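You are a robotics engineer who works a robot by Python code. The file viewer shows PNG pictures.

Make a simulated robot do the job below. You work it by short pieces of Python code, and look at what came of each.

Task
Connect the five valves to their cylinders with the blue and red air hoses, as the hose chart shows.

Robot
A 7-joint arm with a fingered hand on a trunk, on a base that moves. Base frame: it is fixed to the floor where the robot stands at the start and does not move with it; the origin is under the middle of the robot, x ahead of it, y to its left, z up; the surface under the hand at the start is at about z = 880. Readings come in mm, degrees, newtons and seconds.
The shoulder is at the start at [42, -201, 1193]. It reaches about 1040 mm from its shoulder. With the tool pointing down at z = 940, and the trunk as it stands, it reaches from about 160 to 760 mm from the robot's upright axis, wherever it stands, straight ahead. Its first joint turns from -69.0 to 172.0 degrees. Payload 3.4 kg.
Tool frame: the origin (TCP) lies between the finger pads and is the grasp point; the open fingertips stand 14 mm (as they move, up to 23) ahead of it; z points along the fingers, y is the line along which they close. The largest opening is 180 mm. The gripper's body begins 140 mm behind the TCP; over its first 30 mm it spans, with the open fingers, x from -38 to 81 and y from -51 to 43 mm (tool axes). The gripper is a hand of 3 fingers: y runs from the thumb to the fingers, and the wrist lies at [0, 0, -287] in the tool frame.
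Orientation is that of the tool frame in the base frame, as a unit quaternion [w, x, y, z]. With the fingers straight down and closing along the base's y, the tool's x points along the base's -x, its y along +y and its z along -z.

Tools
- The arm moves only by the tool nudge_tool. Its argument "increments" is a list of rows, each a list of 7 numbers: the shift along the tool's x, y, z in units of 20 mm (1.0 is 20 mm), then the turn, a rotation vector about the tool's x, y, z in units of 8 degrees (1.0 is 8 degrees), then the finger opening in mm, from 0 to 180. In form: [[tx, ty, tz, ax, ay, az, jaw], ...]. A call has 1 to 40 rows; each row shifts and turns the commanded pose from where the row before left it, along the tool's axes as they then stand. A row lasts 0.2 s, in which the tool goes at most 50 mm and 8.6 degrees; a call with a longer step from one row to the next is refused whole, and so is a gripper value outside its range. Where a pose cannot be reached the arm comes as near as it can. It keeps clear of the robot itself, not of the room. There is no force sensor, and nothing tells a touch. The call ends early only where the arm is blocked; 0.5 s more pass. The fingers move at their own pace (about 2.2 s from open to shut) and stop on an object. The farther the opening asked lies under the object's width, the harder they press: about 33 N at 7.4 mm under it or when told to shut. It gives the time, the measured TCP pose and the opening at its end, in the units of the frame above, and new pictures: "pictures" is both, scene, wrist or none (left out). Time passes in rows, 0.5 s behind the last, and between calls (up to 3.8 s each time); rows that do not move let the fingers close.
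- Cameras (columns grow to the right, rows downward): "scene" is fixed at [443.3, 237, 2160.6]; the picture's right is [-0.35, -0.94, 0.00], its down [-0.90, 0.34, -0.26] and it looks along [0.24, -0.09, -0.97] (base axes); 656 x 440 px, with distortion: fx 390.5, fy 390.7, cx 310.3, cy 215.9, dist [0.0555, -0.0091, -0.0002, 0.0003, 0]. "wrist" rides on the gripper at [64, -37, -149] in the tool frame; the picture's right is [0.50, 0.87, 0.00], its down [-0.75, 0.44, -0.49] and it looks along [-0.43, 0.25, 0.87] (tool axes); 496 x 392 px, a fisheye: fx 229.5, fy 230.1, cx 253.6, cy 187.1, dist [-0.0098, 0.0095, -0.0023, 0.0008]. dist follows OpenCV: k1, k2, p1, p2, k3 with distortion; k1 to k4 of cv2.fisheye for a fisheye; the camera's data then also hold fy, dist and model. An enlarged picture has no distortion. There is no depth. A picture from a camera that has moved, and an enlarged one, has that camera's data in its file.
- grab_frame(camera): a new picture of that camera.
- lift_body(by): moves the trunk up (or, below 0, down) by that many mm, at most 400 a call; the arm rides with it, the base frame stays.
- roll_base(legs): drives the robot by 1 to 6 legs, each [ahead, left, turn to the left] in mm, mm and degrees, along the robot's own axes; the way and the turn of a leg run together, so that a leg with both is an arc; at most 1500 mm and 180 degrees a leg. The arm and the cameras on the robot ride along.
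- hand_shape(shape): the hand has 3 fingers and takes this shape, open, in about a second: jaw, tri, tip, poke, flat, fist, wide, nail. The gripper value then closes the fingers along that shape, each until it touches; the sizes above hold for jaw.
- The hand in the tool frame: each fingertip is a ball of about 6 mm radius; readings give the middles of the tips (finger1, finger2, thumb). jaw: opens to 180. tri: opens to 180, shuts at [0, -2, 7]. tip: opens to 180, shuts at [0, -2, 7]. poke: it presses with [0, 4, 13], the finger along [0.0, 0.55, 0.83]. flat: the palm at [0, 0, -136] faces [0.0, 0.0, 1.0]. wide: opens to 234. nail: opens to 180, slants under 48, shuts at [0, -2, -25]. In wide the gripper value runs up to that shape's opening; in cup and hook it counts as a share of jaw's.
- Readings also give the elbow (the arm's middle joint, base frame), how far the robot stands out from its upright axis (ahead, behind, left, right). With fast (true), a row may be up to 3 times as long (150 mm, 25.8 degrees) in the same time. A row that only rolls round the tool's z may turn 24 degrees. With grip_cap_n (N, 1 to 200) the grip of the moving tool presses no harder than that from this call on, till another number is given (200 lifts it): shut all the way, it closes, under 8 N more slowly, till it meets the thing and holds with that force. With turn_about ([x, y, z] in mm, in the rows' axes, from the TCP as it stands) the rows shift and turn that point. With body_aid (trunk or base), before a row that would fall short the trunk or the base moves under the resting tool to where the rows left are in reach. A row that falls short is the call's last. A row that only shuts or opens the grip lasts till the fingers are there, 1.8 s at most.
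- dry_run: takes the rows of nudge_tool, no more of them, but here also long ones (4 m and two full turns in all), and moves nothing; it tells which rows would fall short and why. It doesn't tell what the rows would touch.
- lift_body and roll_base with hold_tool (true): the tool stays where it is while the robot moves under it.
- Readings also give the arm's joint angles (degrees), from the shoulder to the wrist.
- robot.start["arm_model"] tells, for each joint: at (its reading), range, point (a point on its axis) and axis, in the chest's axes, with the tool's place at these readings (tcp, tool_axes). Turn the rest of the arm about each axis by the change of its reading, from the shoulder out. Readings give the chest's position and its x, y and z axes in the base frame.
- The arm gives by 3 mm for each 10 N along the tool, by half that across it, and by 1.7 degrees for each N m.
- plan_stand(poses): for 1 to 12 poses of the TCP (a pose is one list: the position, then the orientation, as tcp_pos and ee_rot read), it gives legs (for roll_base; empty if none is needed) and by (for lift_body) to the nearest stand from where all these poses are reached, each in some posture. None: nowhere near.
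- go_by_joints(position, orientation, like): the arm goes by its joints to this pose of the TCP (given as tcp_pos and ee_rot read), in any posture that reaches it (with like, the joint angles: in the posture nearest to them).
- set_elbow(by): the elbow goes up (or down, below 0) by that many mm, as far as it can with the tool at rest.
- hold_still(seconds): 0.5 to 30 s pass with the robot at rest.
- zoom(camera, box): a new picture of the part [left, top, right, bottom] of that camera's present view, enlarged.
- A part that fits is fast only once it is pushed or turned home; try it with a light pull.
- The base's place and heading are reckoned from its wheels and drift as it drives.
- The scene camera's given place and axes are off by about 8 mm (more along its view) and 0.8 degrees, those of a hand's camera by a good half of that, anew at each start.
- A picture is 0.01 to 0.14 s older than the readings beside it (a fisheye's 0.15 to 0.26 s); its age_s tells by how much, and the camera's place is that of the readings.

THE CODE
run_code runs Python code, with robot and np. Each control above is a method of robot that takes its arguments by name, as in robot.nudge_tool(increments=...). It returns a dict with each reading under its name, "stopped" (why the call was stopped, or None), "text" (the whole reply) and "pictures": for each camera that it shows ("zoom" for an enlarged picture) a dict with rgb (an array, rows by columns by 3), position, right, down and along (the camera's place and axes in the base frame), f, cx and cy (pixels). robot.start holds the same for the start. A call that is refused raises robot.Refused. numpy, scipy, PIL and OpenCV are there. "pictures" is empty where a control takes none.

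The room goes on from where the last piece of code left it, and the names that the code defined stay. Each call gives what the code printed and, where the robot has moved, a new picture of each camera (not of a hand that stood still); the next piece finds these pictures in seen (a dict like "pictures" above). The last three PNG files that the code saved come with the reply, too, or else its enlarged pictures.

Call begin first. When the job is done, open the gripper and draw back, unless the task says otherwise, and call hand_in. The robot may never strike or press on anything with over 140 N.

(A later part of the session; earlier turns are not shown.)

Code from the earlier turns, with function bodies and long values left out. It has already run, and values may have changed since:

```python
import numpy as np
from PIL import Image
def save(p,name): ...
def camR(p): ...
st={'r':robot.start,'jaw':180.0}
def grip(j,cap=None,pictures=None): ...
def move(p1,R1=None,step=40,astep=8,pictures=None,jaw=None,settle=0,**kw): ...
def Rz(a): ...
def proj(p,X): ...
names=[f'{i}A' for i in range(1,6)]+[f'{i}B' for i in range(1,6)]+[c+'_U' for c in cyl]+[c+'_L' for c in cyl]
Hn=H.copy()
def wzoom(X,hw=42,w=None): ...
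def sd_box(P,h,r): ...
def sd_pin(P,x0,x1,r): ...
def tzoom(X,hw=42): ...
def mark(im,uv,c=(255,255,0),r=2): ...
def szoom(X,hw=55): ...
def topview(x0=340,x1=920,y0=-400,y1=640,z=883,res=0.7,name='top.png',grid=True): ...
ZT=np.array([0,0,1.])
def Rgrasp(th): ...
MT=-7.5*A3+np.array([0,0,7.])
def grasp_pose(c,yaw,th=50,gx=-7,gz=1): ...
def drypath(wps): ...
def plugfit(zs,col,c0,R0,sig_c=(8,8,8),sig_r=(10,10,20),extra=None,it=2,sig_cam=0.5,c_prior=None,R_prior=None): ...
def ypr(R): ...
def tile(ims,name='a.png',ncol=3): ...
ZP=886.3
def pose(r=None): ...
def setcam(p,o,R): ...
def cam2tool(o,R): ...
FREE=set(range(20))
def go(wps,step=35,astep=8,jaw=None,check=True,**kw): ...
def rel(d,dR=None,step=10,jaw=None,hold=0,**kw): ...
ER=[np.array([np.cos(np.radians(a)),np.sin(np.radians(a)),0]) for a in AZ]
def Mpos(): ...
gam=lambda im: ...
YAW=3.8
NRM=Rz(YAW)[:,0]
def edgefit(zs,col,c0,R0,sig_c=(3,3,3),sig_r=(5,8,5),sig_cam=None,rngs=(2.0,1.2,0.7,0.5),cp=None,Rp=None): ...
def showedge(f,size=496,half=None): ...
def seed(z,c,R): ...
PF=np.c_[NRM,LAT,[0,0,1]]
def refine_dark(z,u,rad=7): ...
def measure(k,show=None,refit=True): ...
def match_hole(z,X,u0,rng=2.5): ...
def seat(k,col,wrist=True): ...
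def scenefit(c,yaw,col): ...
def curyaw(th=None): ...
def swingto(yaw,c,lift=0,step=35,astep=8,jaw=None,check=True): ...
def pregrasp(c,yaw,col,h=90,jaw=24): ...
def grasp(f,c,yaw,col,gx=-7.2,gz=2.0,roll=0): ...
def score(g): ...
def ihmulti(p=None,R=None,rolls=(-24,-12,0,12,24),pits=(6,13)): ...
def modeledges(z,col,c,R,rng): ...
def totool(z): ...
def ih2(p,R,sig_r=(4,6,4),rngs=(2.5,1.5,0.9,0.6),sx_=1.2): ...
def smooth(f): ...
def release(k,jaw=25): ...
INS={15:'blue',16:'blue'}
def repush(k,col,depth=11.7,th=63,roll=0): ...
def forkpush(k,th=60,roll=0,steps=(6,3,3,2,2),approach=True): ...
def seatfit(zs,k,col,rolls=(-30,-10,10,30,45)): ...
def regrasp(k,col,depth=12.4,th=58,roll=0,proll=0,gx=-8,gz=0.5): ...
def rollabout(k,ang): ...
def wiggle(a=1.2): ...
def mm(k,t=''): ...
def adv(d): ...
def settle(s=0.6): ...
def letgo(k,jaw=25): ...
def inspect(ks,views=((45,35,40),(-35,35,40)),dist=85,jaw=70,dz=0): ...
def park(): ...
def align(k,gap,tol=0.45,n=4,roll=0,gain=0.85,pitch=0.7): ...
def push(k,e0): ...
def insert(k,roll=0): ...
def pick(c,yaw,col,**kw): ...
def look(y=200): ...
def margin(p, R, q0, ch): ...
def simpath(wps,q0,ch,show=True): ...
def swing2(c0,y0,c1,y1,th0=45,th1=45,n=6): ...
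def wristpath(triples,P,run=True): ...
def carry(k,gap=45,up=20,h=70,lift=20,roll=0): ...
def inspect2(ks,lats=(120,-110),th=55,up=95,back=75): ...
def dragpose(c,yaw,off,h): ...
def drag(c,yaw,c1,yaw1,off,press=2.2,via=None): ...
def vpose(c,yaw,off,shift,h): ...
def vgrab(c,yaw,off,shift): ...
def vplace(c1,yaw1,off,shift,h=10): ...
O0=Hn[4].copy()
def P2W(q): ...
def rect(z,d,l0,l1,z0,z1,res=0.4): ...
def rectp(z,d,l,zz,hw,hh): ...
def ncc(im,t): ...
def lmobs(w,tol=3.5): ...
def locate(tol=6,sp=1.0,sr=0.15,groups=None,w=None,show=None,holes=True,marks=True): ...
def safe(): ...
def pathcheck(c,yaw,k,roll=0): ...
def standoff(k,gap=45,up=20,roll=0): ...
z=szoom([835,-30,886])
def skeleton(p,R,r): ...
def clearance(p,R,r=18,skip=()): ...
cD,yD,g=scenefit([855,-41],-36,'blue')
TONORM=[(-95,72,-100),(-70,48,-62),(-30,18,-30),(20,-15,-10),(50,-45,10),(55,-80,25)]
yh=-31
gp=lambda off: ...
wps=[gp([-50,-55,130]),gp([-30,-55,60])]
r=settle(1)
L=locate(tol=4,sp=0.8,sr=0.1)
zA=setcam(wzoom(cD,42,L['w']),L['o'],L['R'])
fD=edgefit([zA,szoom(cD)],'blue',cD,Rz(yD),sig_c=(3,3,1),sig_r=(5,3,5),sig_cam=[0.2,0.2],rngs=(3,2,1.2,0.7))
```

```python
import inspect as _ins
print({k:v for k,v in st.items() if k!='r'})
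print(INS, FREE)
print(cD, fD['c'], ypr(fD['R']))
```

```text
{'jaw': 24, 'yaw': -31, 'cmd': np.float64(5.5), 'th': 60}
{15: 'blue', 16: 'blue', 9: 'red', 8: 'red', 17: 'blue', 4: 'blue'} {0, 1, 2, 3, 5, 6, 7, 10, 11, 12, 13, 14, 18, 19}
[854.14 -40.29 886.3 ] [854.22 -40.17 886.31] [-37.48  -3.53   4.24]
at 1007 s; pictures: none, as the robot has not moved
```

```python
go([gp([-12,-55,16])],step=10);settle(0.6)
go([gp([-10,-25,14])],step=8);settle(0.5)
go([gp([0,0,14])],step=6);r=settle(0.8)
L=locate(tol=6,sp=2,sr=0.2);p,R=cam2tool(L['o'],L['R']);print(L['n'],L['rms'],L['d'])
print('M vs plug',(p+R@MT-cD)@Rz(-37.5), Mpos())
z=wzoom(cD,42,L['w']);zc=setcam(z,L['o'],L['R']@camR(L['w']).T@camR(z))
g=edgefit([zc],'blue',fD['c'],fD['R'],sig_c=(2,2,0.3),sig_r=(2,2,3),rngs=(3,2,1.2,0.7),sig_cam=[0.02])
print(g['c'],ypr(g['R']),g['inl'],g['n'],'M',(p+R@MT-g['c'])@g['R'])
tile(showedge(g)+[gam(tzoom([0,0,7],70)['rgb'][::-1,::-1]),szoom(cD)['rgb']])
print(r['fingertips'])
```

```text
(3, 0) 0.08991307884170617 [ 0.71  1.35  0.02 -0.05 -0.01  0.01]
M vs plug [-8.13  0.55 14.78] (array([847.28, -36.22, 900.97]), array([847.04, -36.9 , 901.04]))
[854.22 -40.17 886.31] [-37.48  -3.53   4.24] 0 [{}] M [-9.02  1.46 14.18]
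[[14.8, 10.4, 6.8], [-16.0, 8.8, 6.7], [0.1, -18.0, 7.0]]
at 1013 s; pictures: scene, wrist, a.png
```

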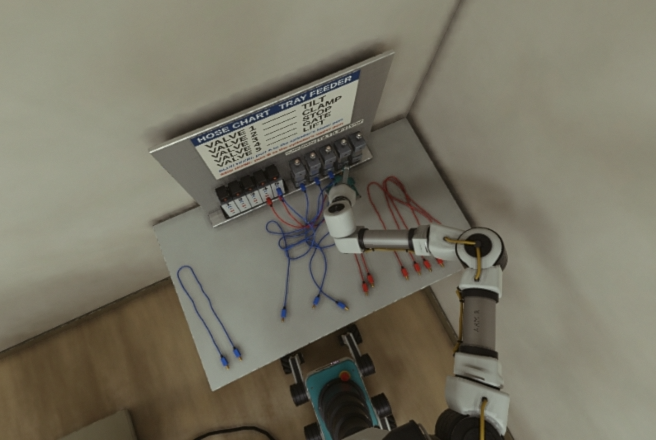

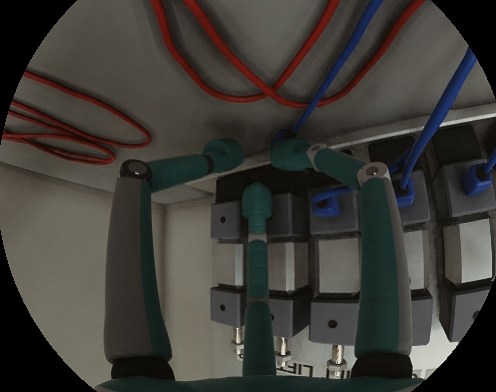

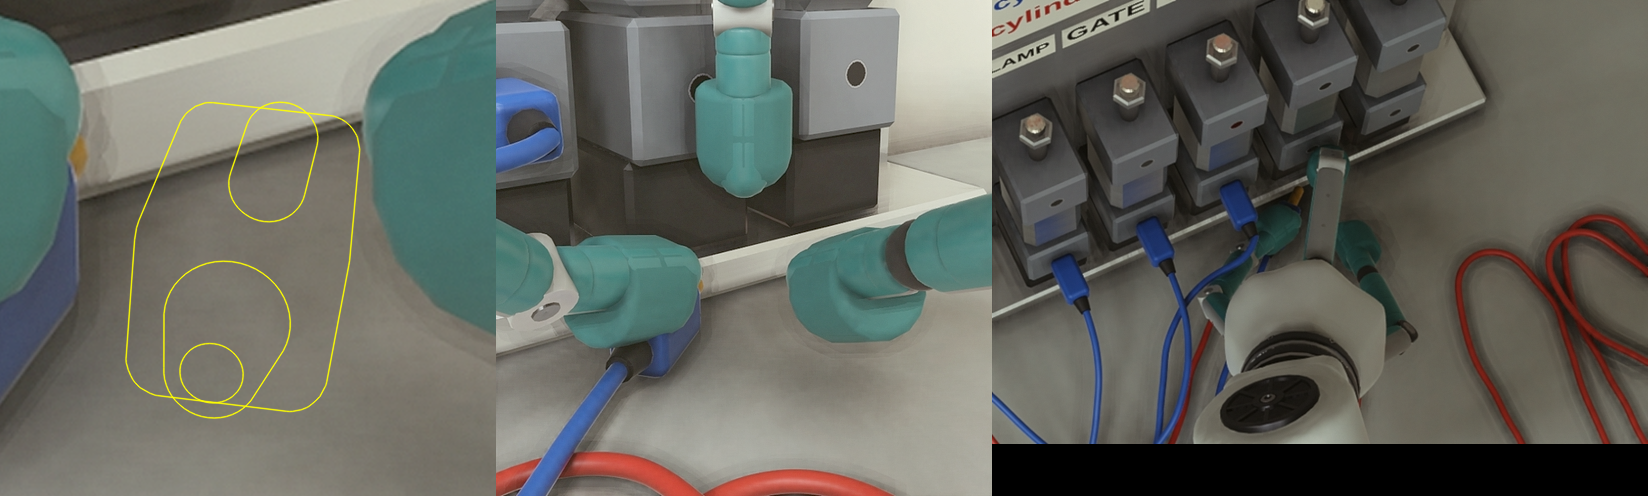

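```python
go([gp([0,0,19])],step=4);go([gp([-8,-22,20])],step=6);r=settle(0.8)
L=locate(tol=6,sp=2,sr=0.2);p,R=cam2tool(L['o'],L['R']);print(L['n'],L['rms'],L['d'])
z=wzoom(cD+[0,18,0],60,L['w']);zs=szoom(cD+[0,18,0])
tile([gam(z['rgb'][::-1,::-1]),zs['rgb']])
```

```text
(3, 0) 0.1541861408559008 [-0.4   0.83 -0.76  0.03 -0.01  0.07]
at 1017 s; pictures: scene, wrist, a.png
```

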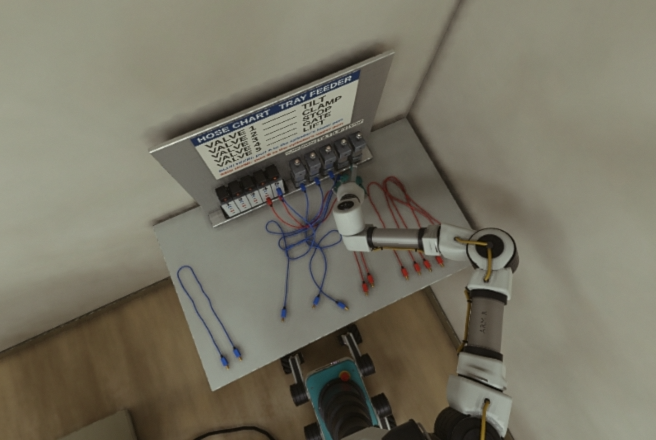

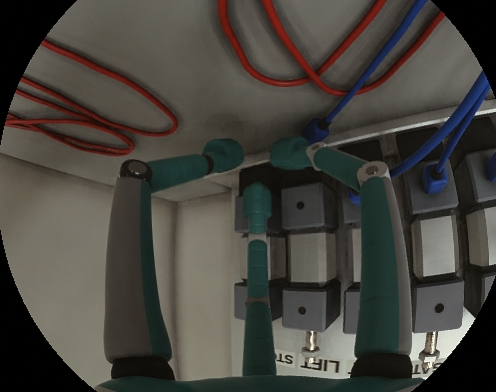

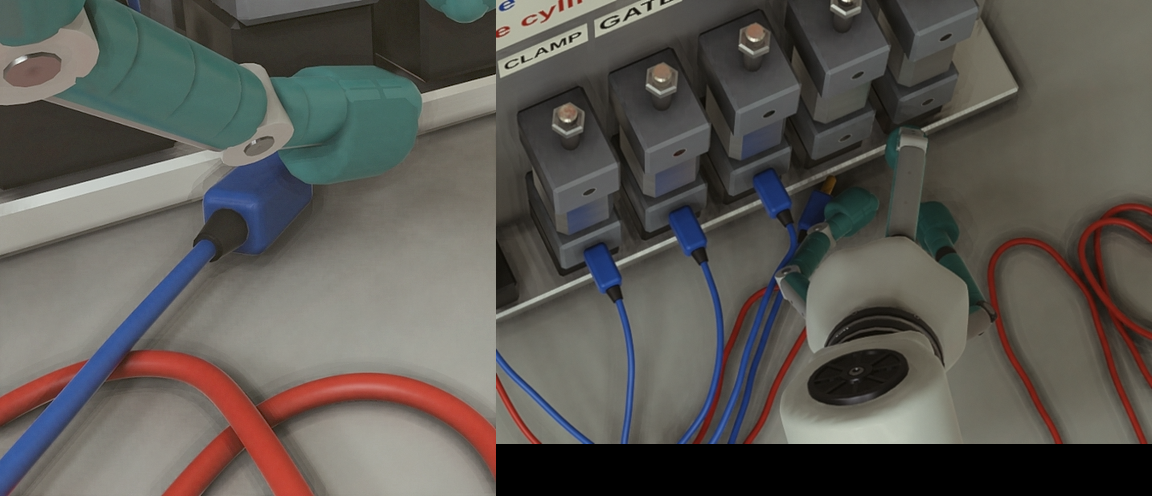

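```python
go([gp([-20,-45,30])],step=8);go([gp([-30,-55,60])],step=10);r=settle(0.8)
L=locate(tol=6,sp=2,sr=0.2);p,R=cam2tool(L['o'],L['R']);print(L['n'],L['rms'],L['d'])
z=wzoom(cD+[0,15,0],42,L['w']);zs=szoom(cD+[0,15,0])
zc=setcam(z,L['o'],L['R']@camR(L['w']).T@camR(z))
im1=gam(zc['rgb']).copy();im2=zs['rgb'].copy()
for X in (fD['c'],fD['c']+26*fD['R'][:,0],fD['c']-13*fD['R'][:,0]):
    mark(im1,proj(zc,X),(255,255,0),3);mark(im2,proj(zs,X),(255,255,0),3)
tile([im1[::-1,::-1],im2])
```

```text
(4, 1) 0.7312788174317909 [-0.73  1.27 -0.58  0.06 -0.03 -0.05]
at 1021 s; pictures: scene, wrist, a.png
```

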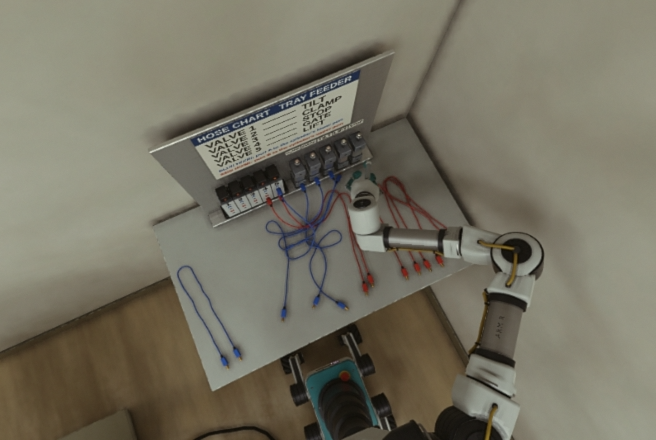

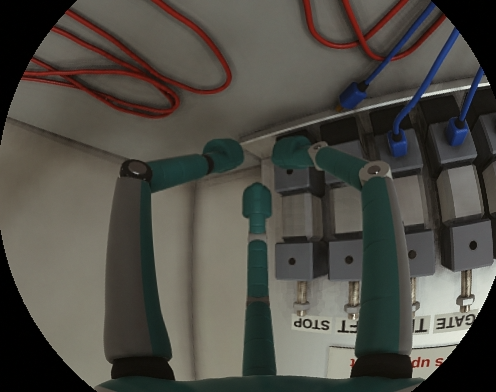

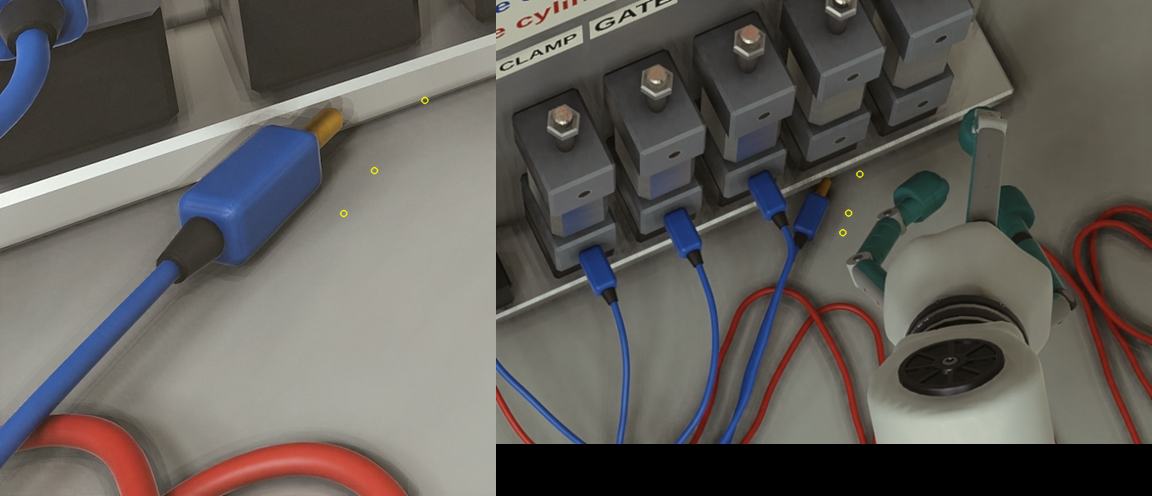

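```python
c0=np.array([860,-20,ZP]);g=plugfit([zc,zs],'blue',c0,Rz(-48),sig_c=(8,8,0.1),sig_r=(0.5,0.5,15),sig_cam=0.3)
print(g['c'],ypr(g['R']),g['inl'])
fD=edgefit([zc,zs],'blue',g['c'],g['R'],sig_c=(2,2,0.3),sig_r=(2,2,3),rngs=(2,1.2,0.7),sig_cam=[0.05,0.5])
print(fD['c'],ypr(fD['R']),fD['inl'],fD['n'],fD['dc']);tile(showedge(fD))
cD=np.r_[fD['c'][:2],ZP];yD=ypr(fD['R'])[0]
for th in (35,45,55,65):
    for yh in (-50,-40,-30,-20,-10,0):
        M=cD+Rz(yD)@[-7.2,0,1.5];R=Rz(yh)@Rgrasp(th);p=M-R@MT
        print(th,yh,clearance(p,R),clearance(p+[0,0,18],R))
print(Hn[17],Hn[18],MT,Rgrasp(45))
```

```text
[859.95 -18.12 886.29] [-47.29  -0.03   0.02] 0.3474576271186441
[861.03 -18.86 885.81] [-45.42  -2.48  -2.83] 0.7219251336898396 [{'body': 75, 'pin': 30, 'boot': 31}, {'body': 17, 'pin': 23, 'boot': 11}] [[-0.   -0.    0.01]
 [ 0.43  0.29  0.12]]
35 -50 ('GATE_L', np.float64(-12.3), 'face', np.float64(-1.2)) ('GATE_L', np.float64(-7.8), 'face', np.float64(-1.2))
35 -40 ('GATE_L', np.float64(-7.1), 'face', np.float64(-4.5)) ('GATE_L', np.float64(-6.9), 'face', np.float64(-4.5))
35 -30 ('GATE_L', np.float64(-1.7), 'face', np.float64(-7.3)) ('GATE_L', np.float64(-0.2), 'face', np.float64(-7.3))
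35 -20 ('GATE_L', np.float64(10.3), 'face', np.float64(-9.5)) ('GATE_L', np.float64(8.4), 'face', np.float64(-9.5))
35 -10 ('TILT_L', np.float64(13.0), 'face', np.float64(-10.9)) ('TILT_L', np.float64(10.1), 'face', np.float64(-10.9))
35 0 ('TILT_L', np.float64(9.1), 'face', np.float64(-11.6)) ('TILT_L', np.float64(9.1), 'face', np.float64(-11.6))
45 -50 ('GATE_L', np.float64(-0.7), 'face', np.float64(0.8)) ('GATE_L', np.float64(-13.6), 'face', np.float64(0.8))
45 -40 ('GATE_L', np.float64(3.9), 'face', np.float64(0.9)) ('GATE_L', np.float64(-9.6), 'face', np.float64(0.9))
45 -30 ('GATE_L', np.float64(9.7), 'face', np.float64(-1.0)) ('GATE_L', np.float64(-0.8), 'face', np.float64(-1.0))
45 -20 ('TILT_L', np.float64(12.9), 'face', np.float64(-2.5)) ('GATE_L', np.float64(11.1), 'face', np.float64(-2.5))
45 -10 ('TILT_L', np.float64(10.8), 'face', np.float64(-3.6)) ('TILT_L', np.float64(11.6), 'face', np.float64(-3.6))
45 0 ('TILT_L', np.float64(8.4), 'face', np.float64(-4.0)) ('TILT_L', np.float64(8.5), 'face', np.float64(-4.0))
55 -50 ('TILT_L', np.float64(9.6), 'face', np.float64(1.3)) ('GATE_L', np.float64(-4.5), 'face', np.float64(1.3))
55 -40 ('TILT_L', np.float64(9.6), 'face', np.float64(3.4)) ('GATE_L', np.float64(1.1), 'face', np.float64(3.4))
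55 -30 ('TILT_L', np.float64(9.5), 'face', np.float64(1.8)) ('GATE_L', np.float64(6.9), 'face', np.float64(1.8))
55 -20 ('TILT_L', np.float64(9.1), 'face', np.float64(0.6)) ('TILT_L', np.float64(12.0), 'face', np.float64(0.6))
55 -10 ('TILT_L', np.float64(8.6), 'face', np.float64(-0.3)) ('TILT_L', np.float64(10.2), 'face', np.float64(-0.3))
55 0 ('TILT_L', np.float64(7.8), 'face', np.float64(-0.6)) ('TILT_L', np.float64(8.1), 'face', np.float64(-0.6))
65 -50 ('TILT_L', np.float64(2.3), 'face', np.float64(1.3)) ('GATE_L', np.float64(7.4), 'face', np.float64(1.3))
65 -40 ('TILT_L', np.float64(3.3), 'face', np.float64(3.6)) ('TILT_L', np.float64(10.4), 'face', np.float64(3.6))
65 -30 ('TILT_L', np.float64(4.5), 'face', np.float64(5.0)) ('TILT_L', np.float64(10.0), 'face', np.float64(5.0))
65 -20 ('TILT_L', np.float64(5.7), 'face', np.float64(4.1)) ('TILT_L', np.float64(9.4), 'face', np.float64(4.1))
65 -10 ('TILT_L', np.float64(6.6), 'face', np.float64(3.5)) ('TILT_L', np.float64(8.7), 'face', np.float64(3.5))
65 0 ('TILT_L', np.float64(7.2), 'face', np.float64(3.2)) ('TILT_L', np.float64(7.7), 'face', np.float64(3.2))
[876.46  10.54 937.23] [879.91 -41.4  937.17] [ 6.5  -3.75  7.  ] [[-0.61  0.35  0.71]
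 [ 0.5   0.87  0.  ]
 [-0.61  0.35 -0.71]]
at 1021 s; pictures: a.png
```

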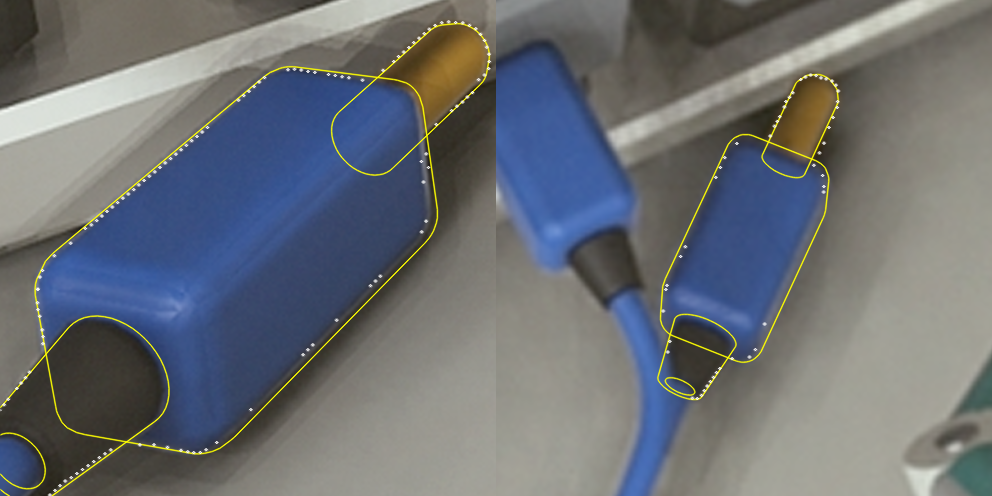

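```python
cD=np.array([860.6,-18.6,ZP]);yD=-46
def gq(off,yh,th=55,gx=-7.5,gz=1.5):
    M=cD+Rz(yD)@[gx,0,gz]+np.array(off,float);R=Rz(yh)@Rgrasp(th);return M-R@MT,R
wps=[gq([-25,-45,40],-22),gq([-12,-20,25],-22),gq([-2,0,23],-24),gq([0,0,15],-31),gq([0,0,8],-36),gq([0,0,0],-38)]
for w_ in wps: print(clearance(*w_))
print(drypath(wps))
go(wps[:3],step=8,astep=4);r=settle(0.8)
def chk(hw=42):
    L=locate(tol=6,sp=2,sr=0.2);p,R=cam2tool(L['o'],L['R']);print(L['n'],round(L['rms'],2),L['d'],'M',p+R@MT,'rel',(p+R@MT-cD)@Rz(yD),'read',Mpos())
    z=wzoom(cD,hw,L['w']);zc=setcam(z,L['o'],L['R']@camR(L['w']).T@camR(z))
    g=edgefit([zc],'blue',cD,Rz(yD),sig_c=(2,2,0.3),sig_r=(2,2,3),rngs=(3,2,1.2,0.7),sig_cam=[0.02])
    print(g['c'],ypr(g['R']),g['inl'],g['n'])
    return p,R,g,showedge(g)+[gam(tzoom([0,0,7],70)['rgb'][::-1,::-1]),szoom(cD)['rgb']]
p,R,g,ims=chk();tile(ims)
```

```text
('TILT_L', np.float64(23.7), 'face', np.float64(29.3))
('TILT_L', np.float64(12.4), 'face', np.float64(14.6))
('TILT_L', np.float64(10.2), 'face', np.float64(3.6))
('GATE_L', np.float64(8.5), 'face', np.float64(2.5))
('GATE_L', np.float64(11.5), 'face', np.float64(3.3))
('TILT_L', np.float64(9.1), 'face', np.float64(3.6))
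every row is in reach
(6, 1) 0.32 [ 0.21  0.41 -1.17  0.04  0.15  0.04] M [851.99 -10.5  909.94] rel [-11.8   -0.57  23.64] read (array([851.83, -11.04, 911.55]), array([852.53, -11.64, 909.54]))
[863.81 -20.35 885.3 ] [-45.42  -2.12  -1.41] 0.8493150684931506 [{'body': 93, 'base': 24, 'hose': 29}]
at 1025 s; pictures: scene, wrist, a.png
```

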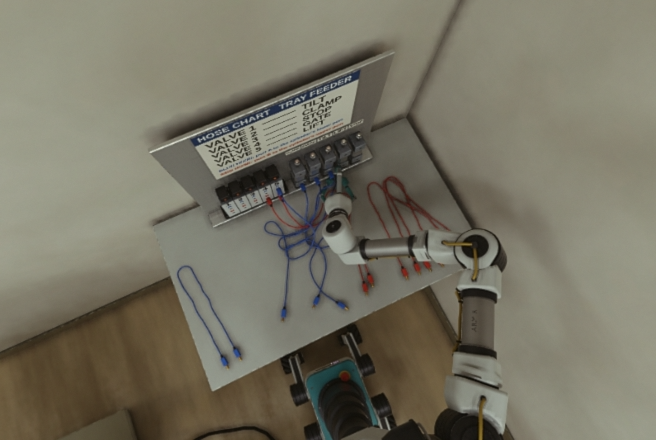

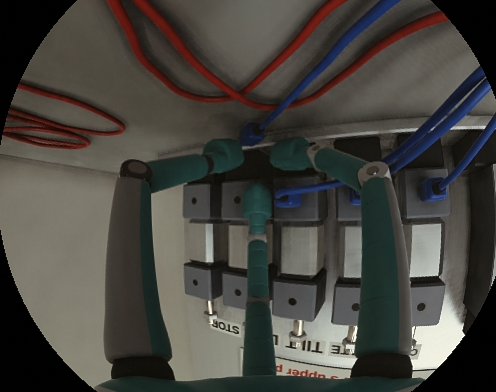

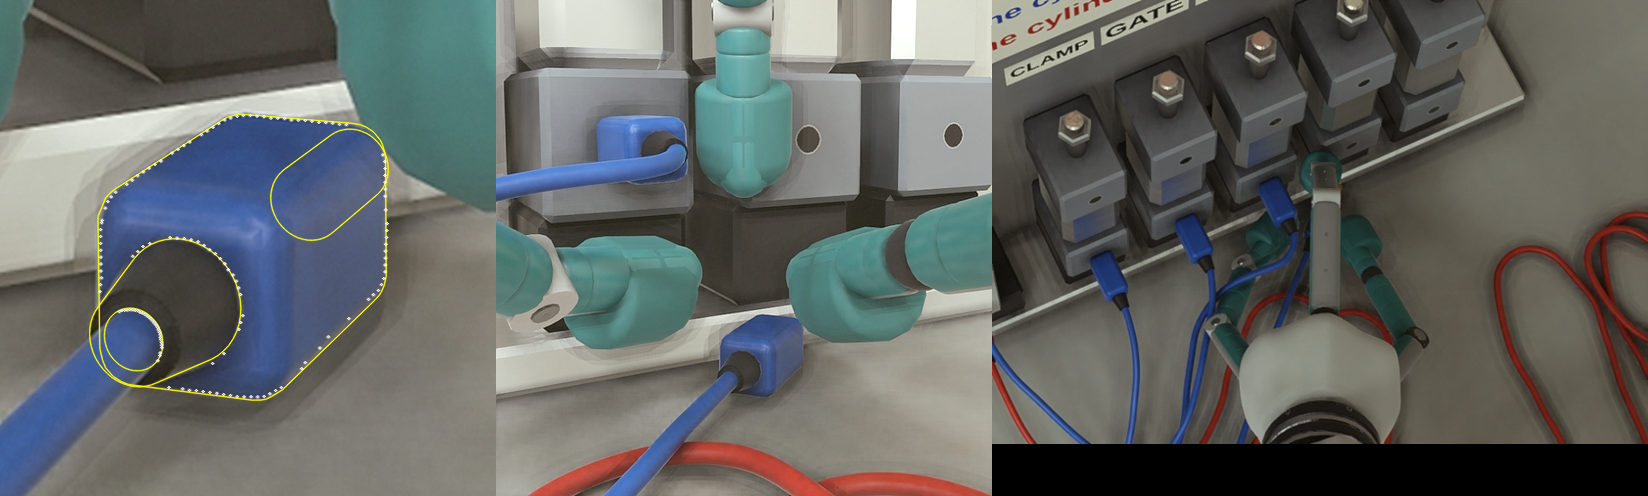

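```python
cD=np.array([861.2,-19.0,ZP])
def relto(p1,R1,p,R,step=4,astep=3):
    p0,R0=pose();return move(p0+(p1-p),R1@R.T@R0,step=step,astep=astep)
p0,R0=pose();dP=p0-p;dRr=R0@R.T;print(dP)
def gq2(*a,**k):
    p1,R1=gq(*a,**k);M=p1+R1@MT+dP;return M-R1@MT,R1
go([gq2([0,0,15],-31),gq2([0,0,8],-36),gq2([0,0,3],-38)],step=4,astep=3);r=settle(0.8);print(r['fingertips'])
p,R,g,ims=chk();tile(ims)
```

```text
[ 0.53 -1.13 -0.41]
[[16.6, 9.6, 7.1], [-16.0, 8.8, 6.7], [0.1, -18.0, 7.0]]
(3, 0) 0.1 [ 0.03 -0.2   0.25 -0.1   0.07  0.  ] M [856.13 -16.15 891.83] rel [-5.57 -1.67  5.53] read (array([856.13, -15.9 , 891.59]), array([857.08, -16.83, 893.04]))
[863.7  -22.91 885.5 ] [-42.63  -1.91   1.33] 0.6466165413533834 [{'body': 81, 'base': 23, 'hose': 29}]
at 1027 s; pictures: scene, wrist, a.png
```

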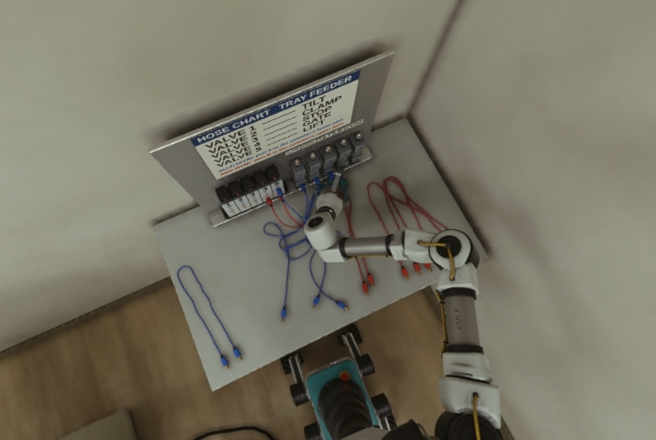

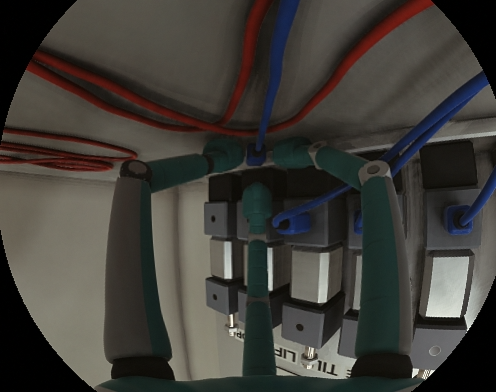

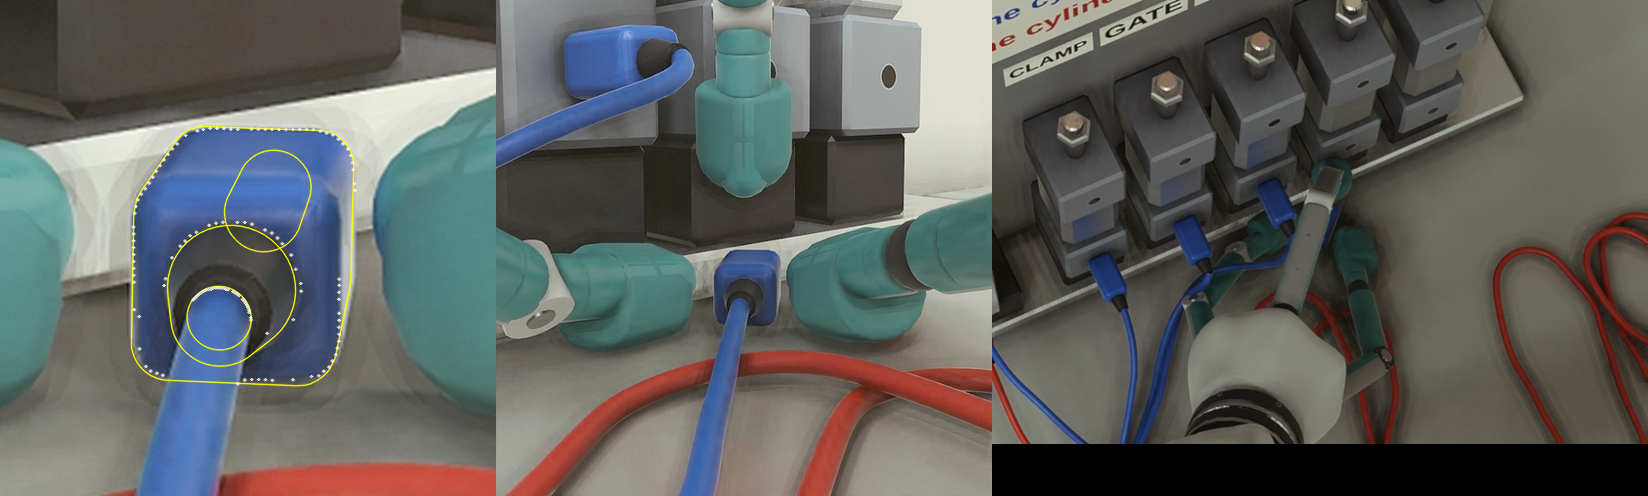

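```python
rel([0.5,-0.8,-3],step=3);r=settle(0.5);print(r['fingertips'],Mpos())
grip(11,cap=25);r=settle(0.5);print(r['grip_width'],r['fingertips'])
p0,R0=pose();M0=p0+R0@MT
def mp(M,yh,th=55):
    R=Rz(yh)@Rgrasp(th);return np.array(M,float)-R@MT,R
go([mp(M0+[-3,-5,3],-34),mp(M0+[-12,-22,5],-24),mp(M0+[-26,-50,5],-12)],step=6,astep=3);r=settle(0.6);print(r['grip_width'],r['fingertips'])
tile([gam(tzoom([0,0,7],70)['rgb'][::-1,::-1]),szoom(M0+[-26,-50,5])['rgb']])
```

```text
[[15.8, 9.0, 7.2], [-16.0, 8.8, 6.7], [0.1, -18.0, 7.0]] (array([855.74, -15.61, 887.63]), array([855.59, -15.93, 889.14]))
16.3 [[7.2, 8.0, 6.2], [-2.1, 2.0, 3.1], [0.1, -10.4, 4.8]]
9.8 [[10.7, 6.2, 8.1], [-9.6, 5.8, 7.0], [-0.4, -10.9, 6.9]]
at 1034 s; pictures: scene, wrist, a.png
```

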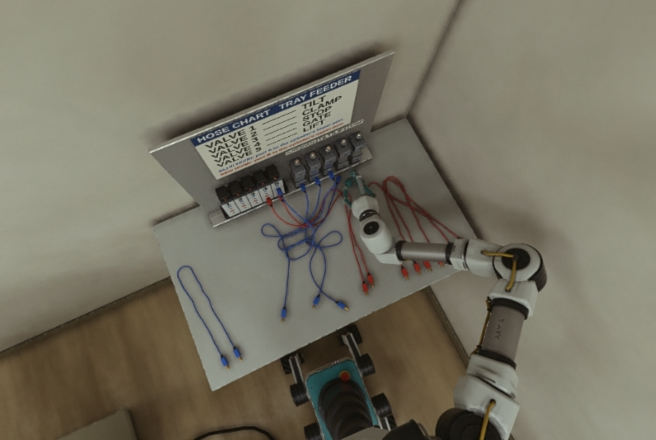

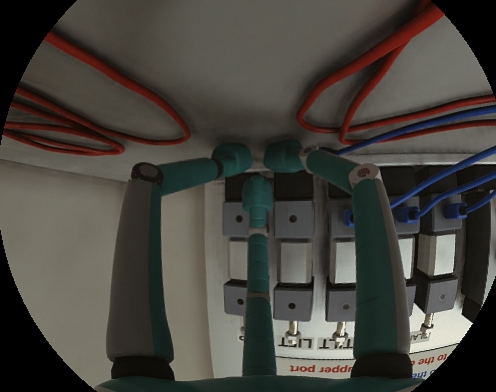

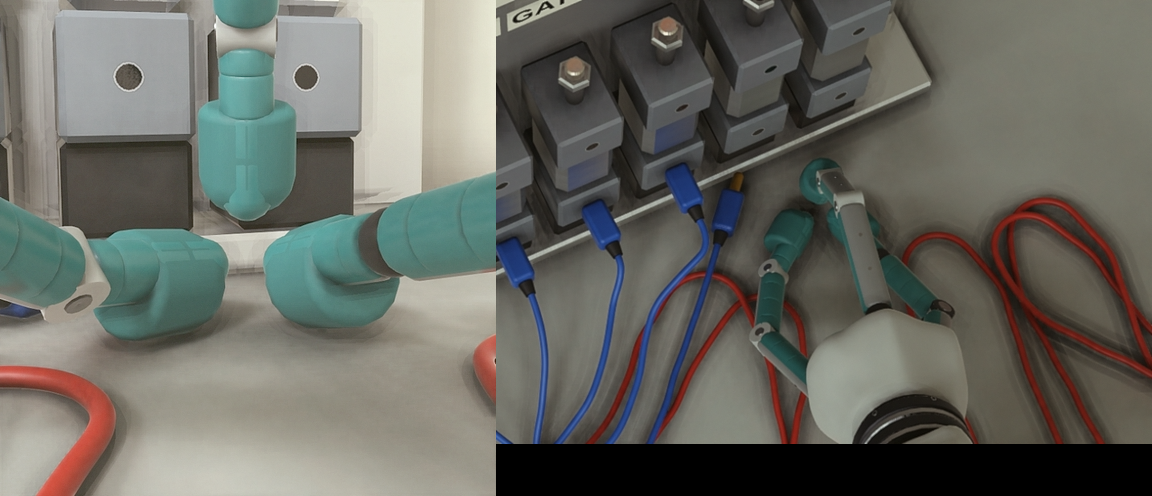

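```python
grip(24,cap=40);rel([-25,-15,40],step=10)
go([grasp_pose([780,-150,1080],YAW,50)],step=20);st['yaw']=YAW;settle(0.8)
topview(430,900,-120,420,0.5)
```

```text
at 1040 s; pictures: scene, wrist, top.png
```

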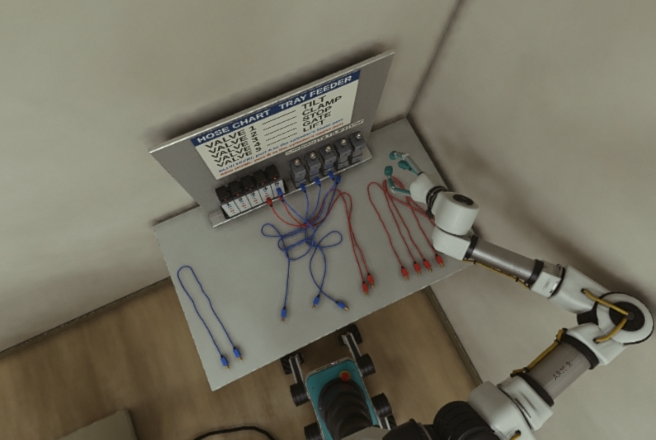

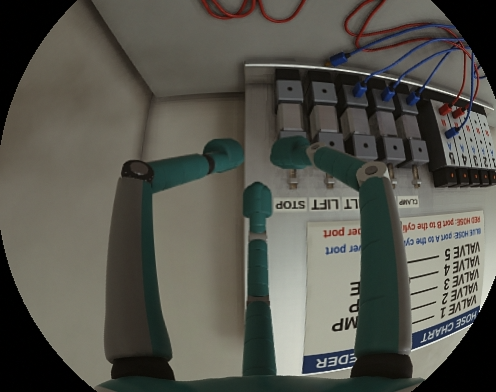

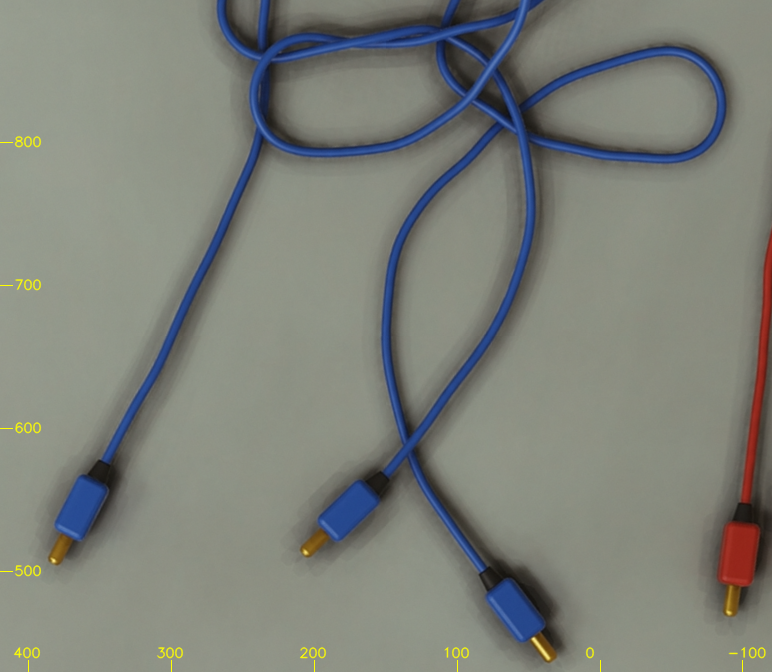

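```python
topview(430,900,-150,420,res=0.45)
z=wzoom(np.array([720,150,890.]),80);Image.fromarray(gam(z['rgb'][::-1,::-1])).save('a.png')
```

```text
at 1040 s; pictures: top.png, a.png
```

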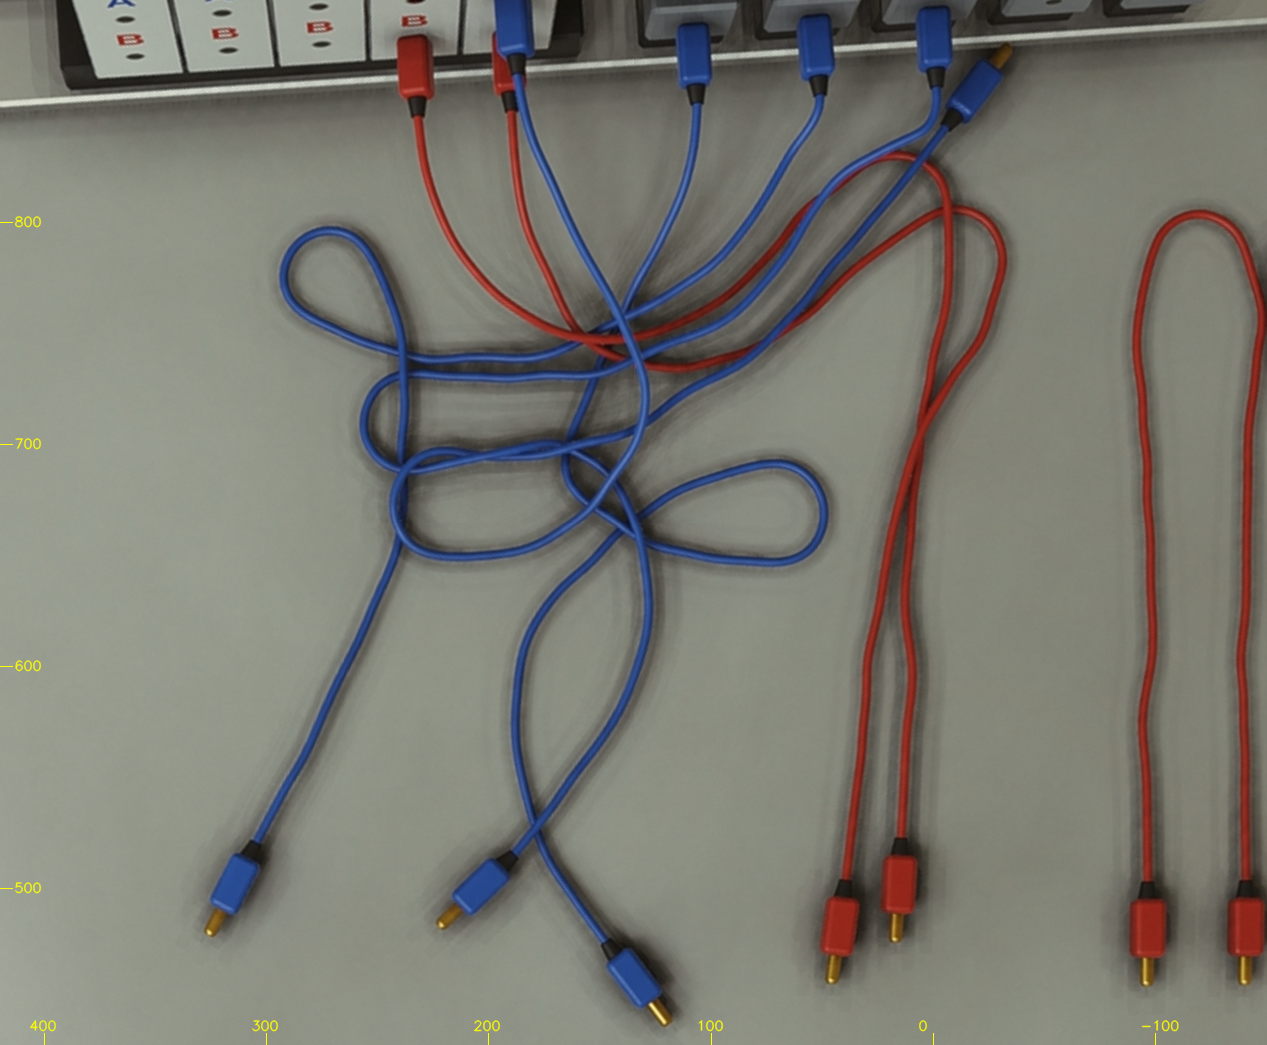

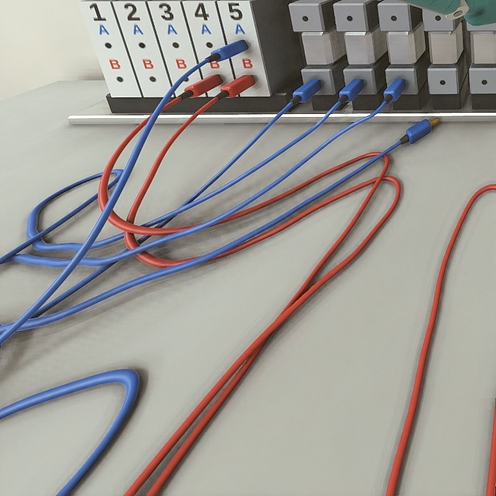

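```python
zs=szoom(cD);g=plugfit([zs],'blue',cD,Rz(-44),sig_c=(8,8,0.05),sig_r=(0.1,0.1,20),sig_cam=0.01);print(g['c'],ypr(g['R']),g['inl'])
go([gq([-40,-60,70],-15)],step=25);go([gq([-25,-45,40],-20)],step=10);settle(1.0)
L=locate(tol=6,sp=2,sr=0.2);p,R=cam2tool(L['o'],L['R']);print(L['n'],L['rms'],L['d'])
z=wzoom(cD,42,L['w']);zs=szoom(cD);zc=setcam(z,L['o'],L['R']@camR(L['w']).T@camR(z))
fD=edgefit([zc,zs],'blue',g['c'],g['R'],sig_c=(2,2,0.5),sig_r=(2,2,3),rngs=(3,2,1.2,0.7),sig_cam=[0.05,0.5])
print(fD['c'],ypr(fD['R']),fD['inl'],fD['n'],fD['dc']);tile(showedge(fD))
```

```text
[858.78 -17.98 886.3 ] [-39.05  -0.     0.  ] 0.6785714285714286
(5, 2) 0.20847060865040315 [ 0.2  -0.03 -0.41 -0.05  0.01 -0.02]
[859.73 -17.51 885.72] [-38.39  -2.09  -0.09] 0.801762114537445 [{'body': 85, 'pin': 18, 'base': 27, 'hose': 29}, {'body': 31, 'pin': 20, 'boot': 17}] [[-0.01 -0.01  0.  ]
 [ 1.19  0.54  0.32]]
at 1044 s; pictures: scene, wrist, a.png
```

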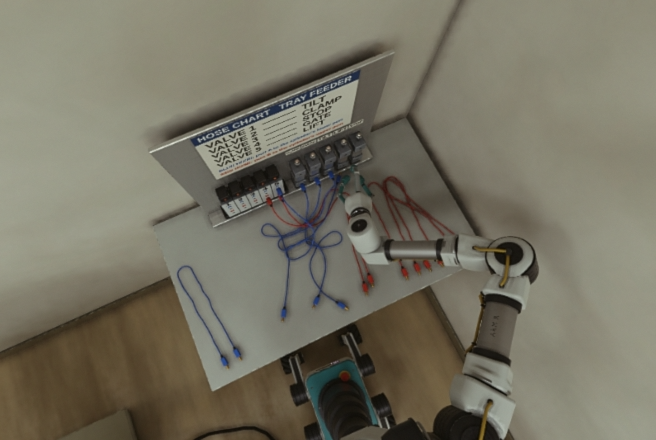

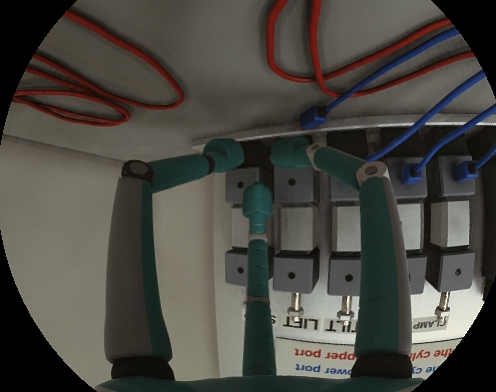

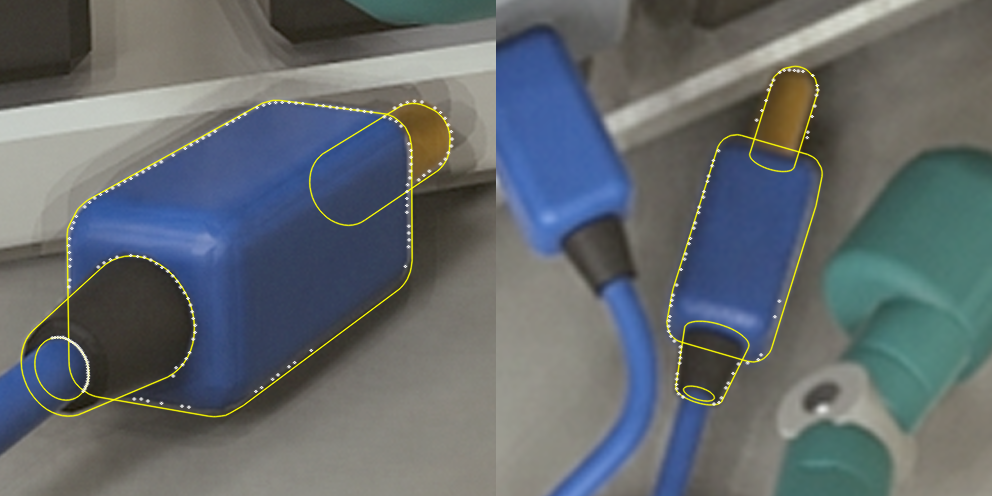

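```python
cD=np.array([859.6,-17.6,ZP]);yD=-38.5
wps=[gq([-12,-20,25],-18,gx=-4),gq([-2,0,23],-20,gx=-4),gq([-1,0,15],-25,gx=-4),gq([0,0,5],-29,gx=-4),gq([0,0,0],-29,gx=-4)]
for w_ in wps: print(clearance(*w_))
p0,R0=pose();dP=p0-p;print(dP)
go([(a+dP,b) for a,b in wps[:4]],step=5,astep=3);r=settle(0.8);print(r['fingertips'])
p,R,g,ims=chk();tile(ims);print('M in plug',(p+R@MT-g['c'])@g['R'])
```

```text
('TILT_L', np.float64(13.5), 'face', np.float64(13.3))
('TILT_L', np.float64(10.1), 'face', np.float64(2.2))
('TILT_L', np.float64(13.9), 'face', np.float64(1.7))
('TILT_L', np.float64(12.5), 'face', np.float64(1.3))
('TILT_L', np.float64(10.8), 'face', np.float64(1.3))
[ 0.21 -0.39  1.15]
[[16.5, 9.0, 6.9], [-15.4, 8.7, 6.6], [0.2, -18.0, 7.8]]
(4, 0) 0.15 [ 0.48 -0.11  0.46 -0.06  0.03 -0.  ] M [856.54 -15.3  893.45] rel [-3.83 -0.1   7.15] read (array([856.09, -15.14, 893.01]), array([856.52, -16.37, 894.34]))
[861.17 -19.25 885.7 ] [-38.32  -2.06  -0.55] 0.7880794701986755 [{'body': 93, 'base': 29, 'hose': 29}]
M in plug [-6.36  0.16  7.53]
at 1048 s; pictures: scene, wrist, a.png
```

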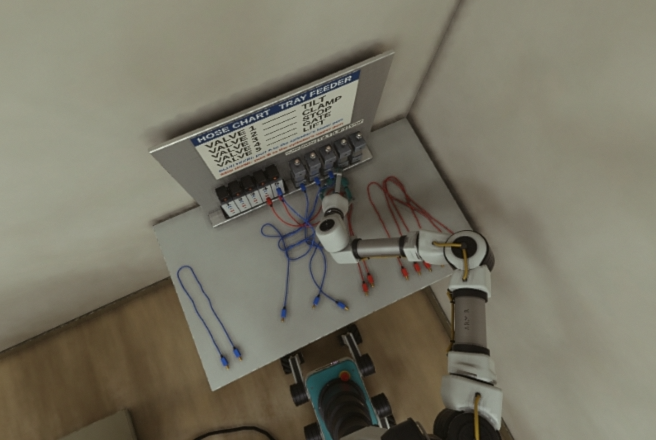

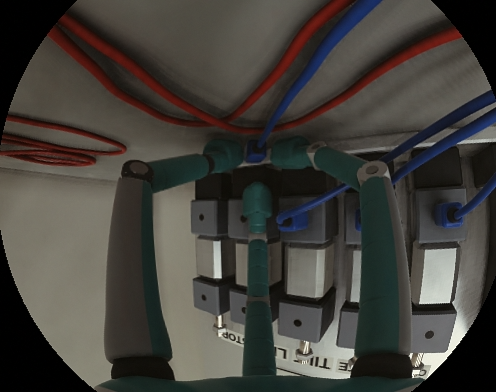

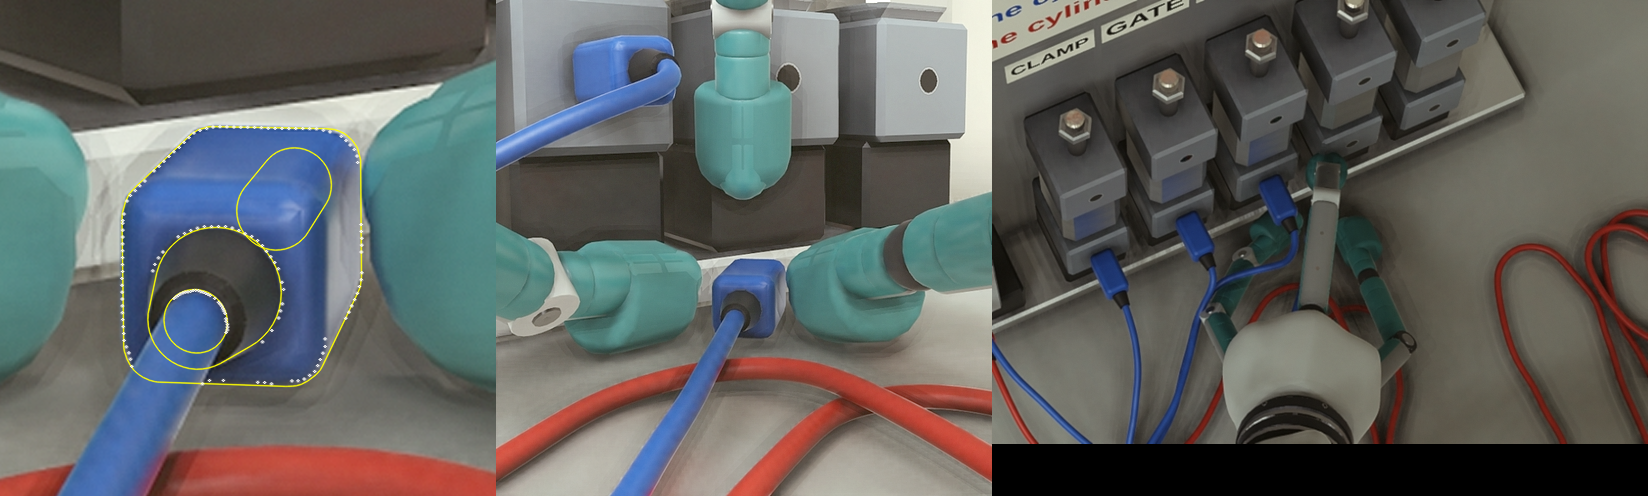

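```python
rel([0.4,-0.4,-5.8],step=3);r=settle(0.5);print(r['fingertips'],Mpos());z0=tzoom([0,0,7],60)
grip(11,cap=30);r=settle(0.5);ft=np.array(r['fingertips']);print(r['grip_width'],r['fingertips'],np.linalg.norm(ft[0]-ft[2]))
tile([gam(z0['rgb'][::-1,::-1]),gam(tzoom([0,0,7],60)['rgb'][::-1,::-1]),szoom(cD)['rgb']])
```

```text
[[16.4, 10.0, 6.9], [-15.4, 8.7, 6.6], [0.3, -18.2, 7.0]] (array([857.07, -17.23, 888.93]), array([856.91, -17.28, 889.54]))
13.0 [[8.2, 7.7, 7.2], [-4.1, 2.3, 4.5], [0.3, -12.6, 5.6]] 21.841703230288612
at 1051 s; pictures: scene, wrist, a.png
```

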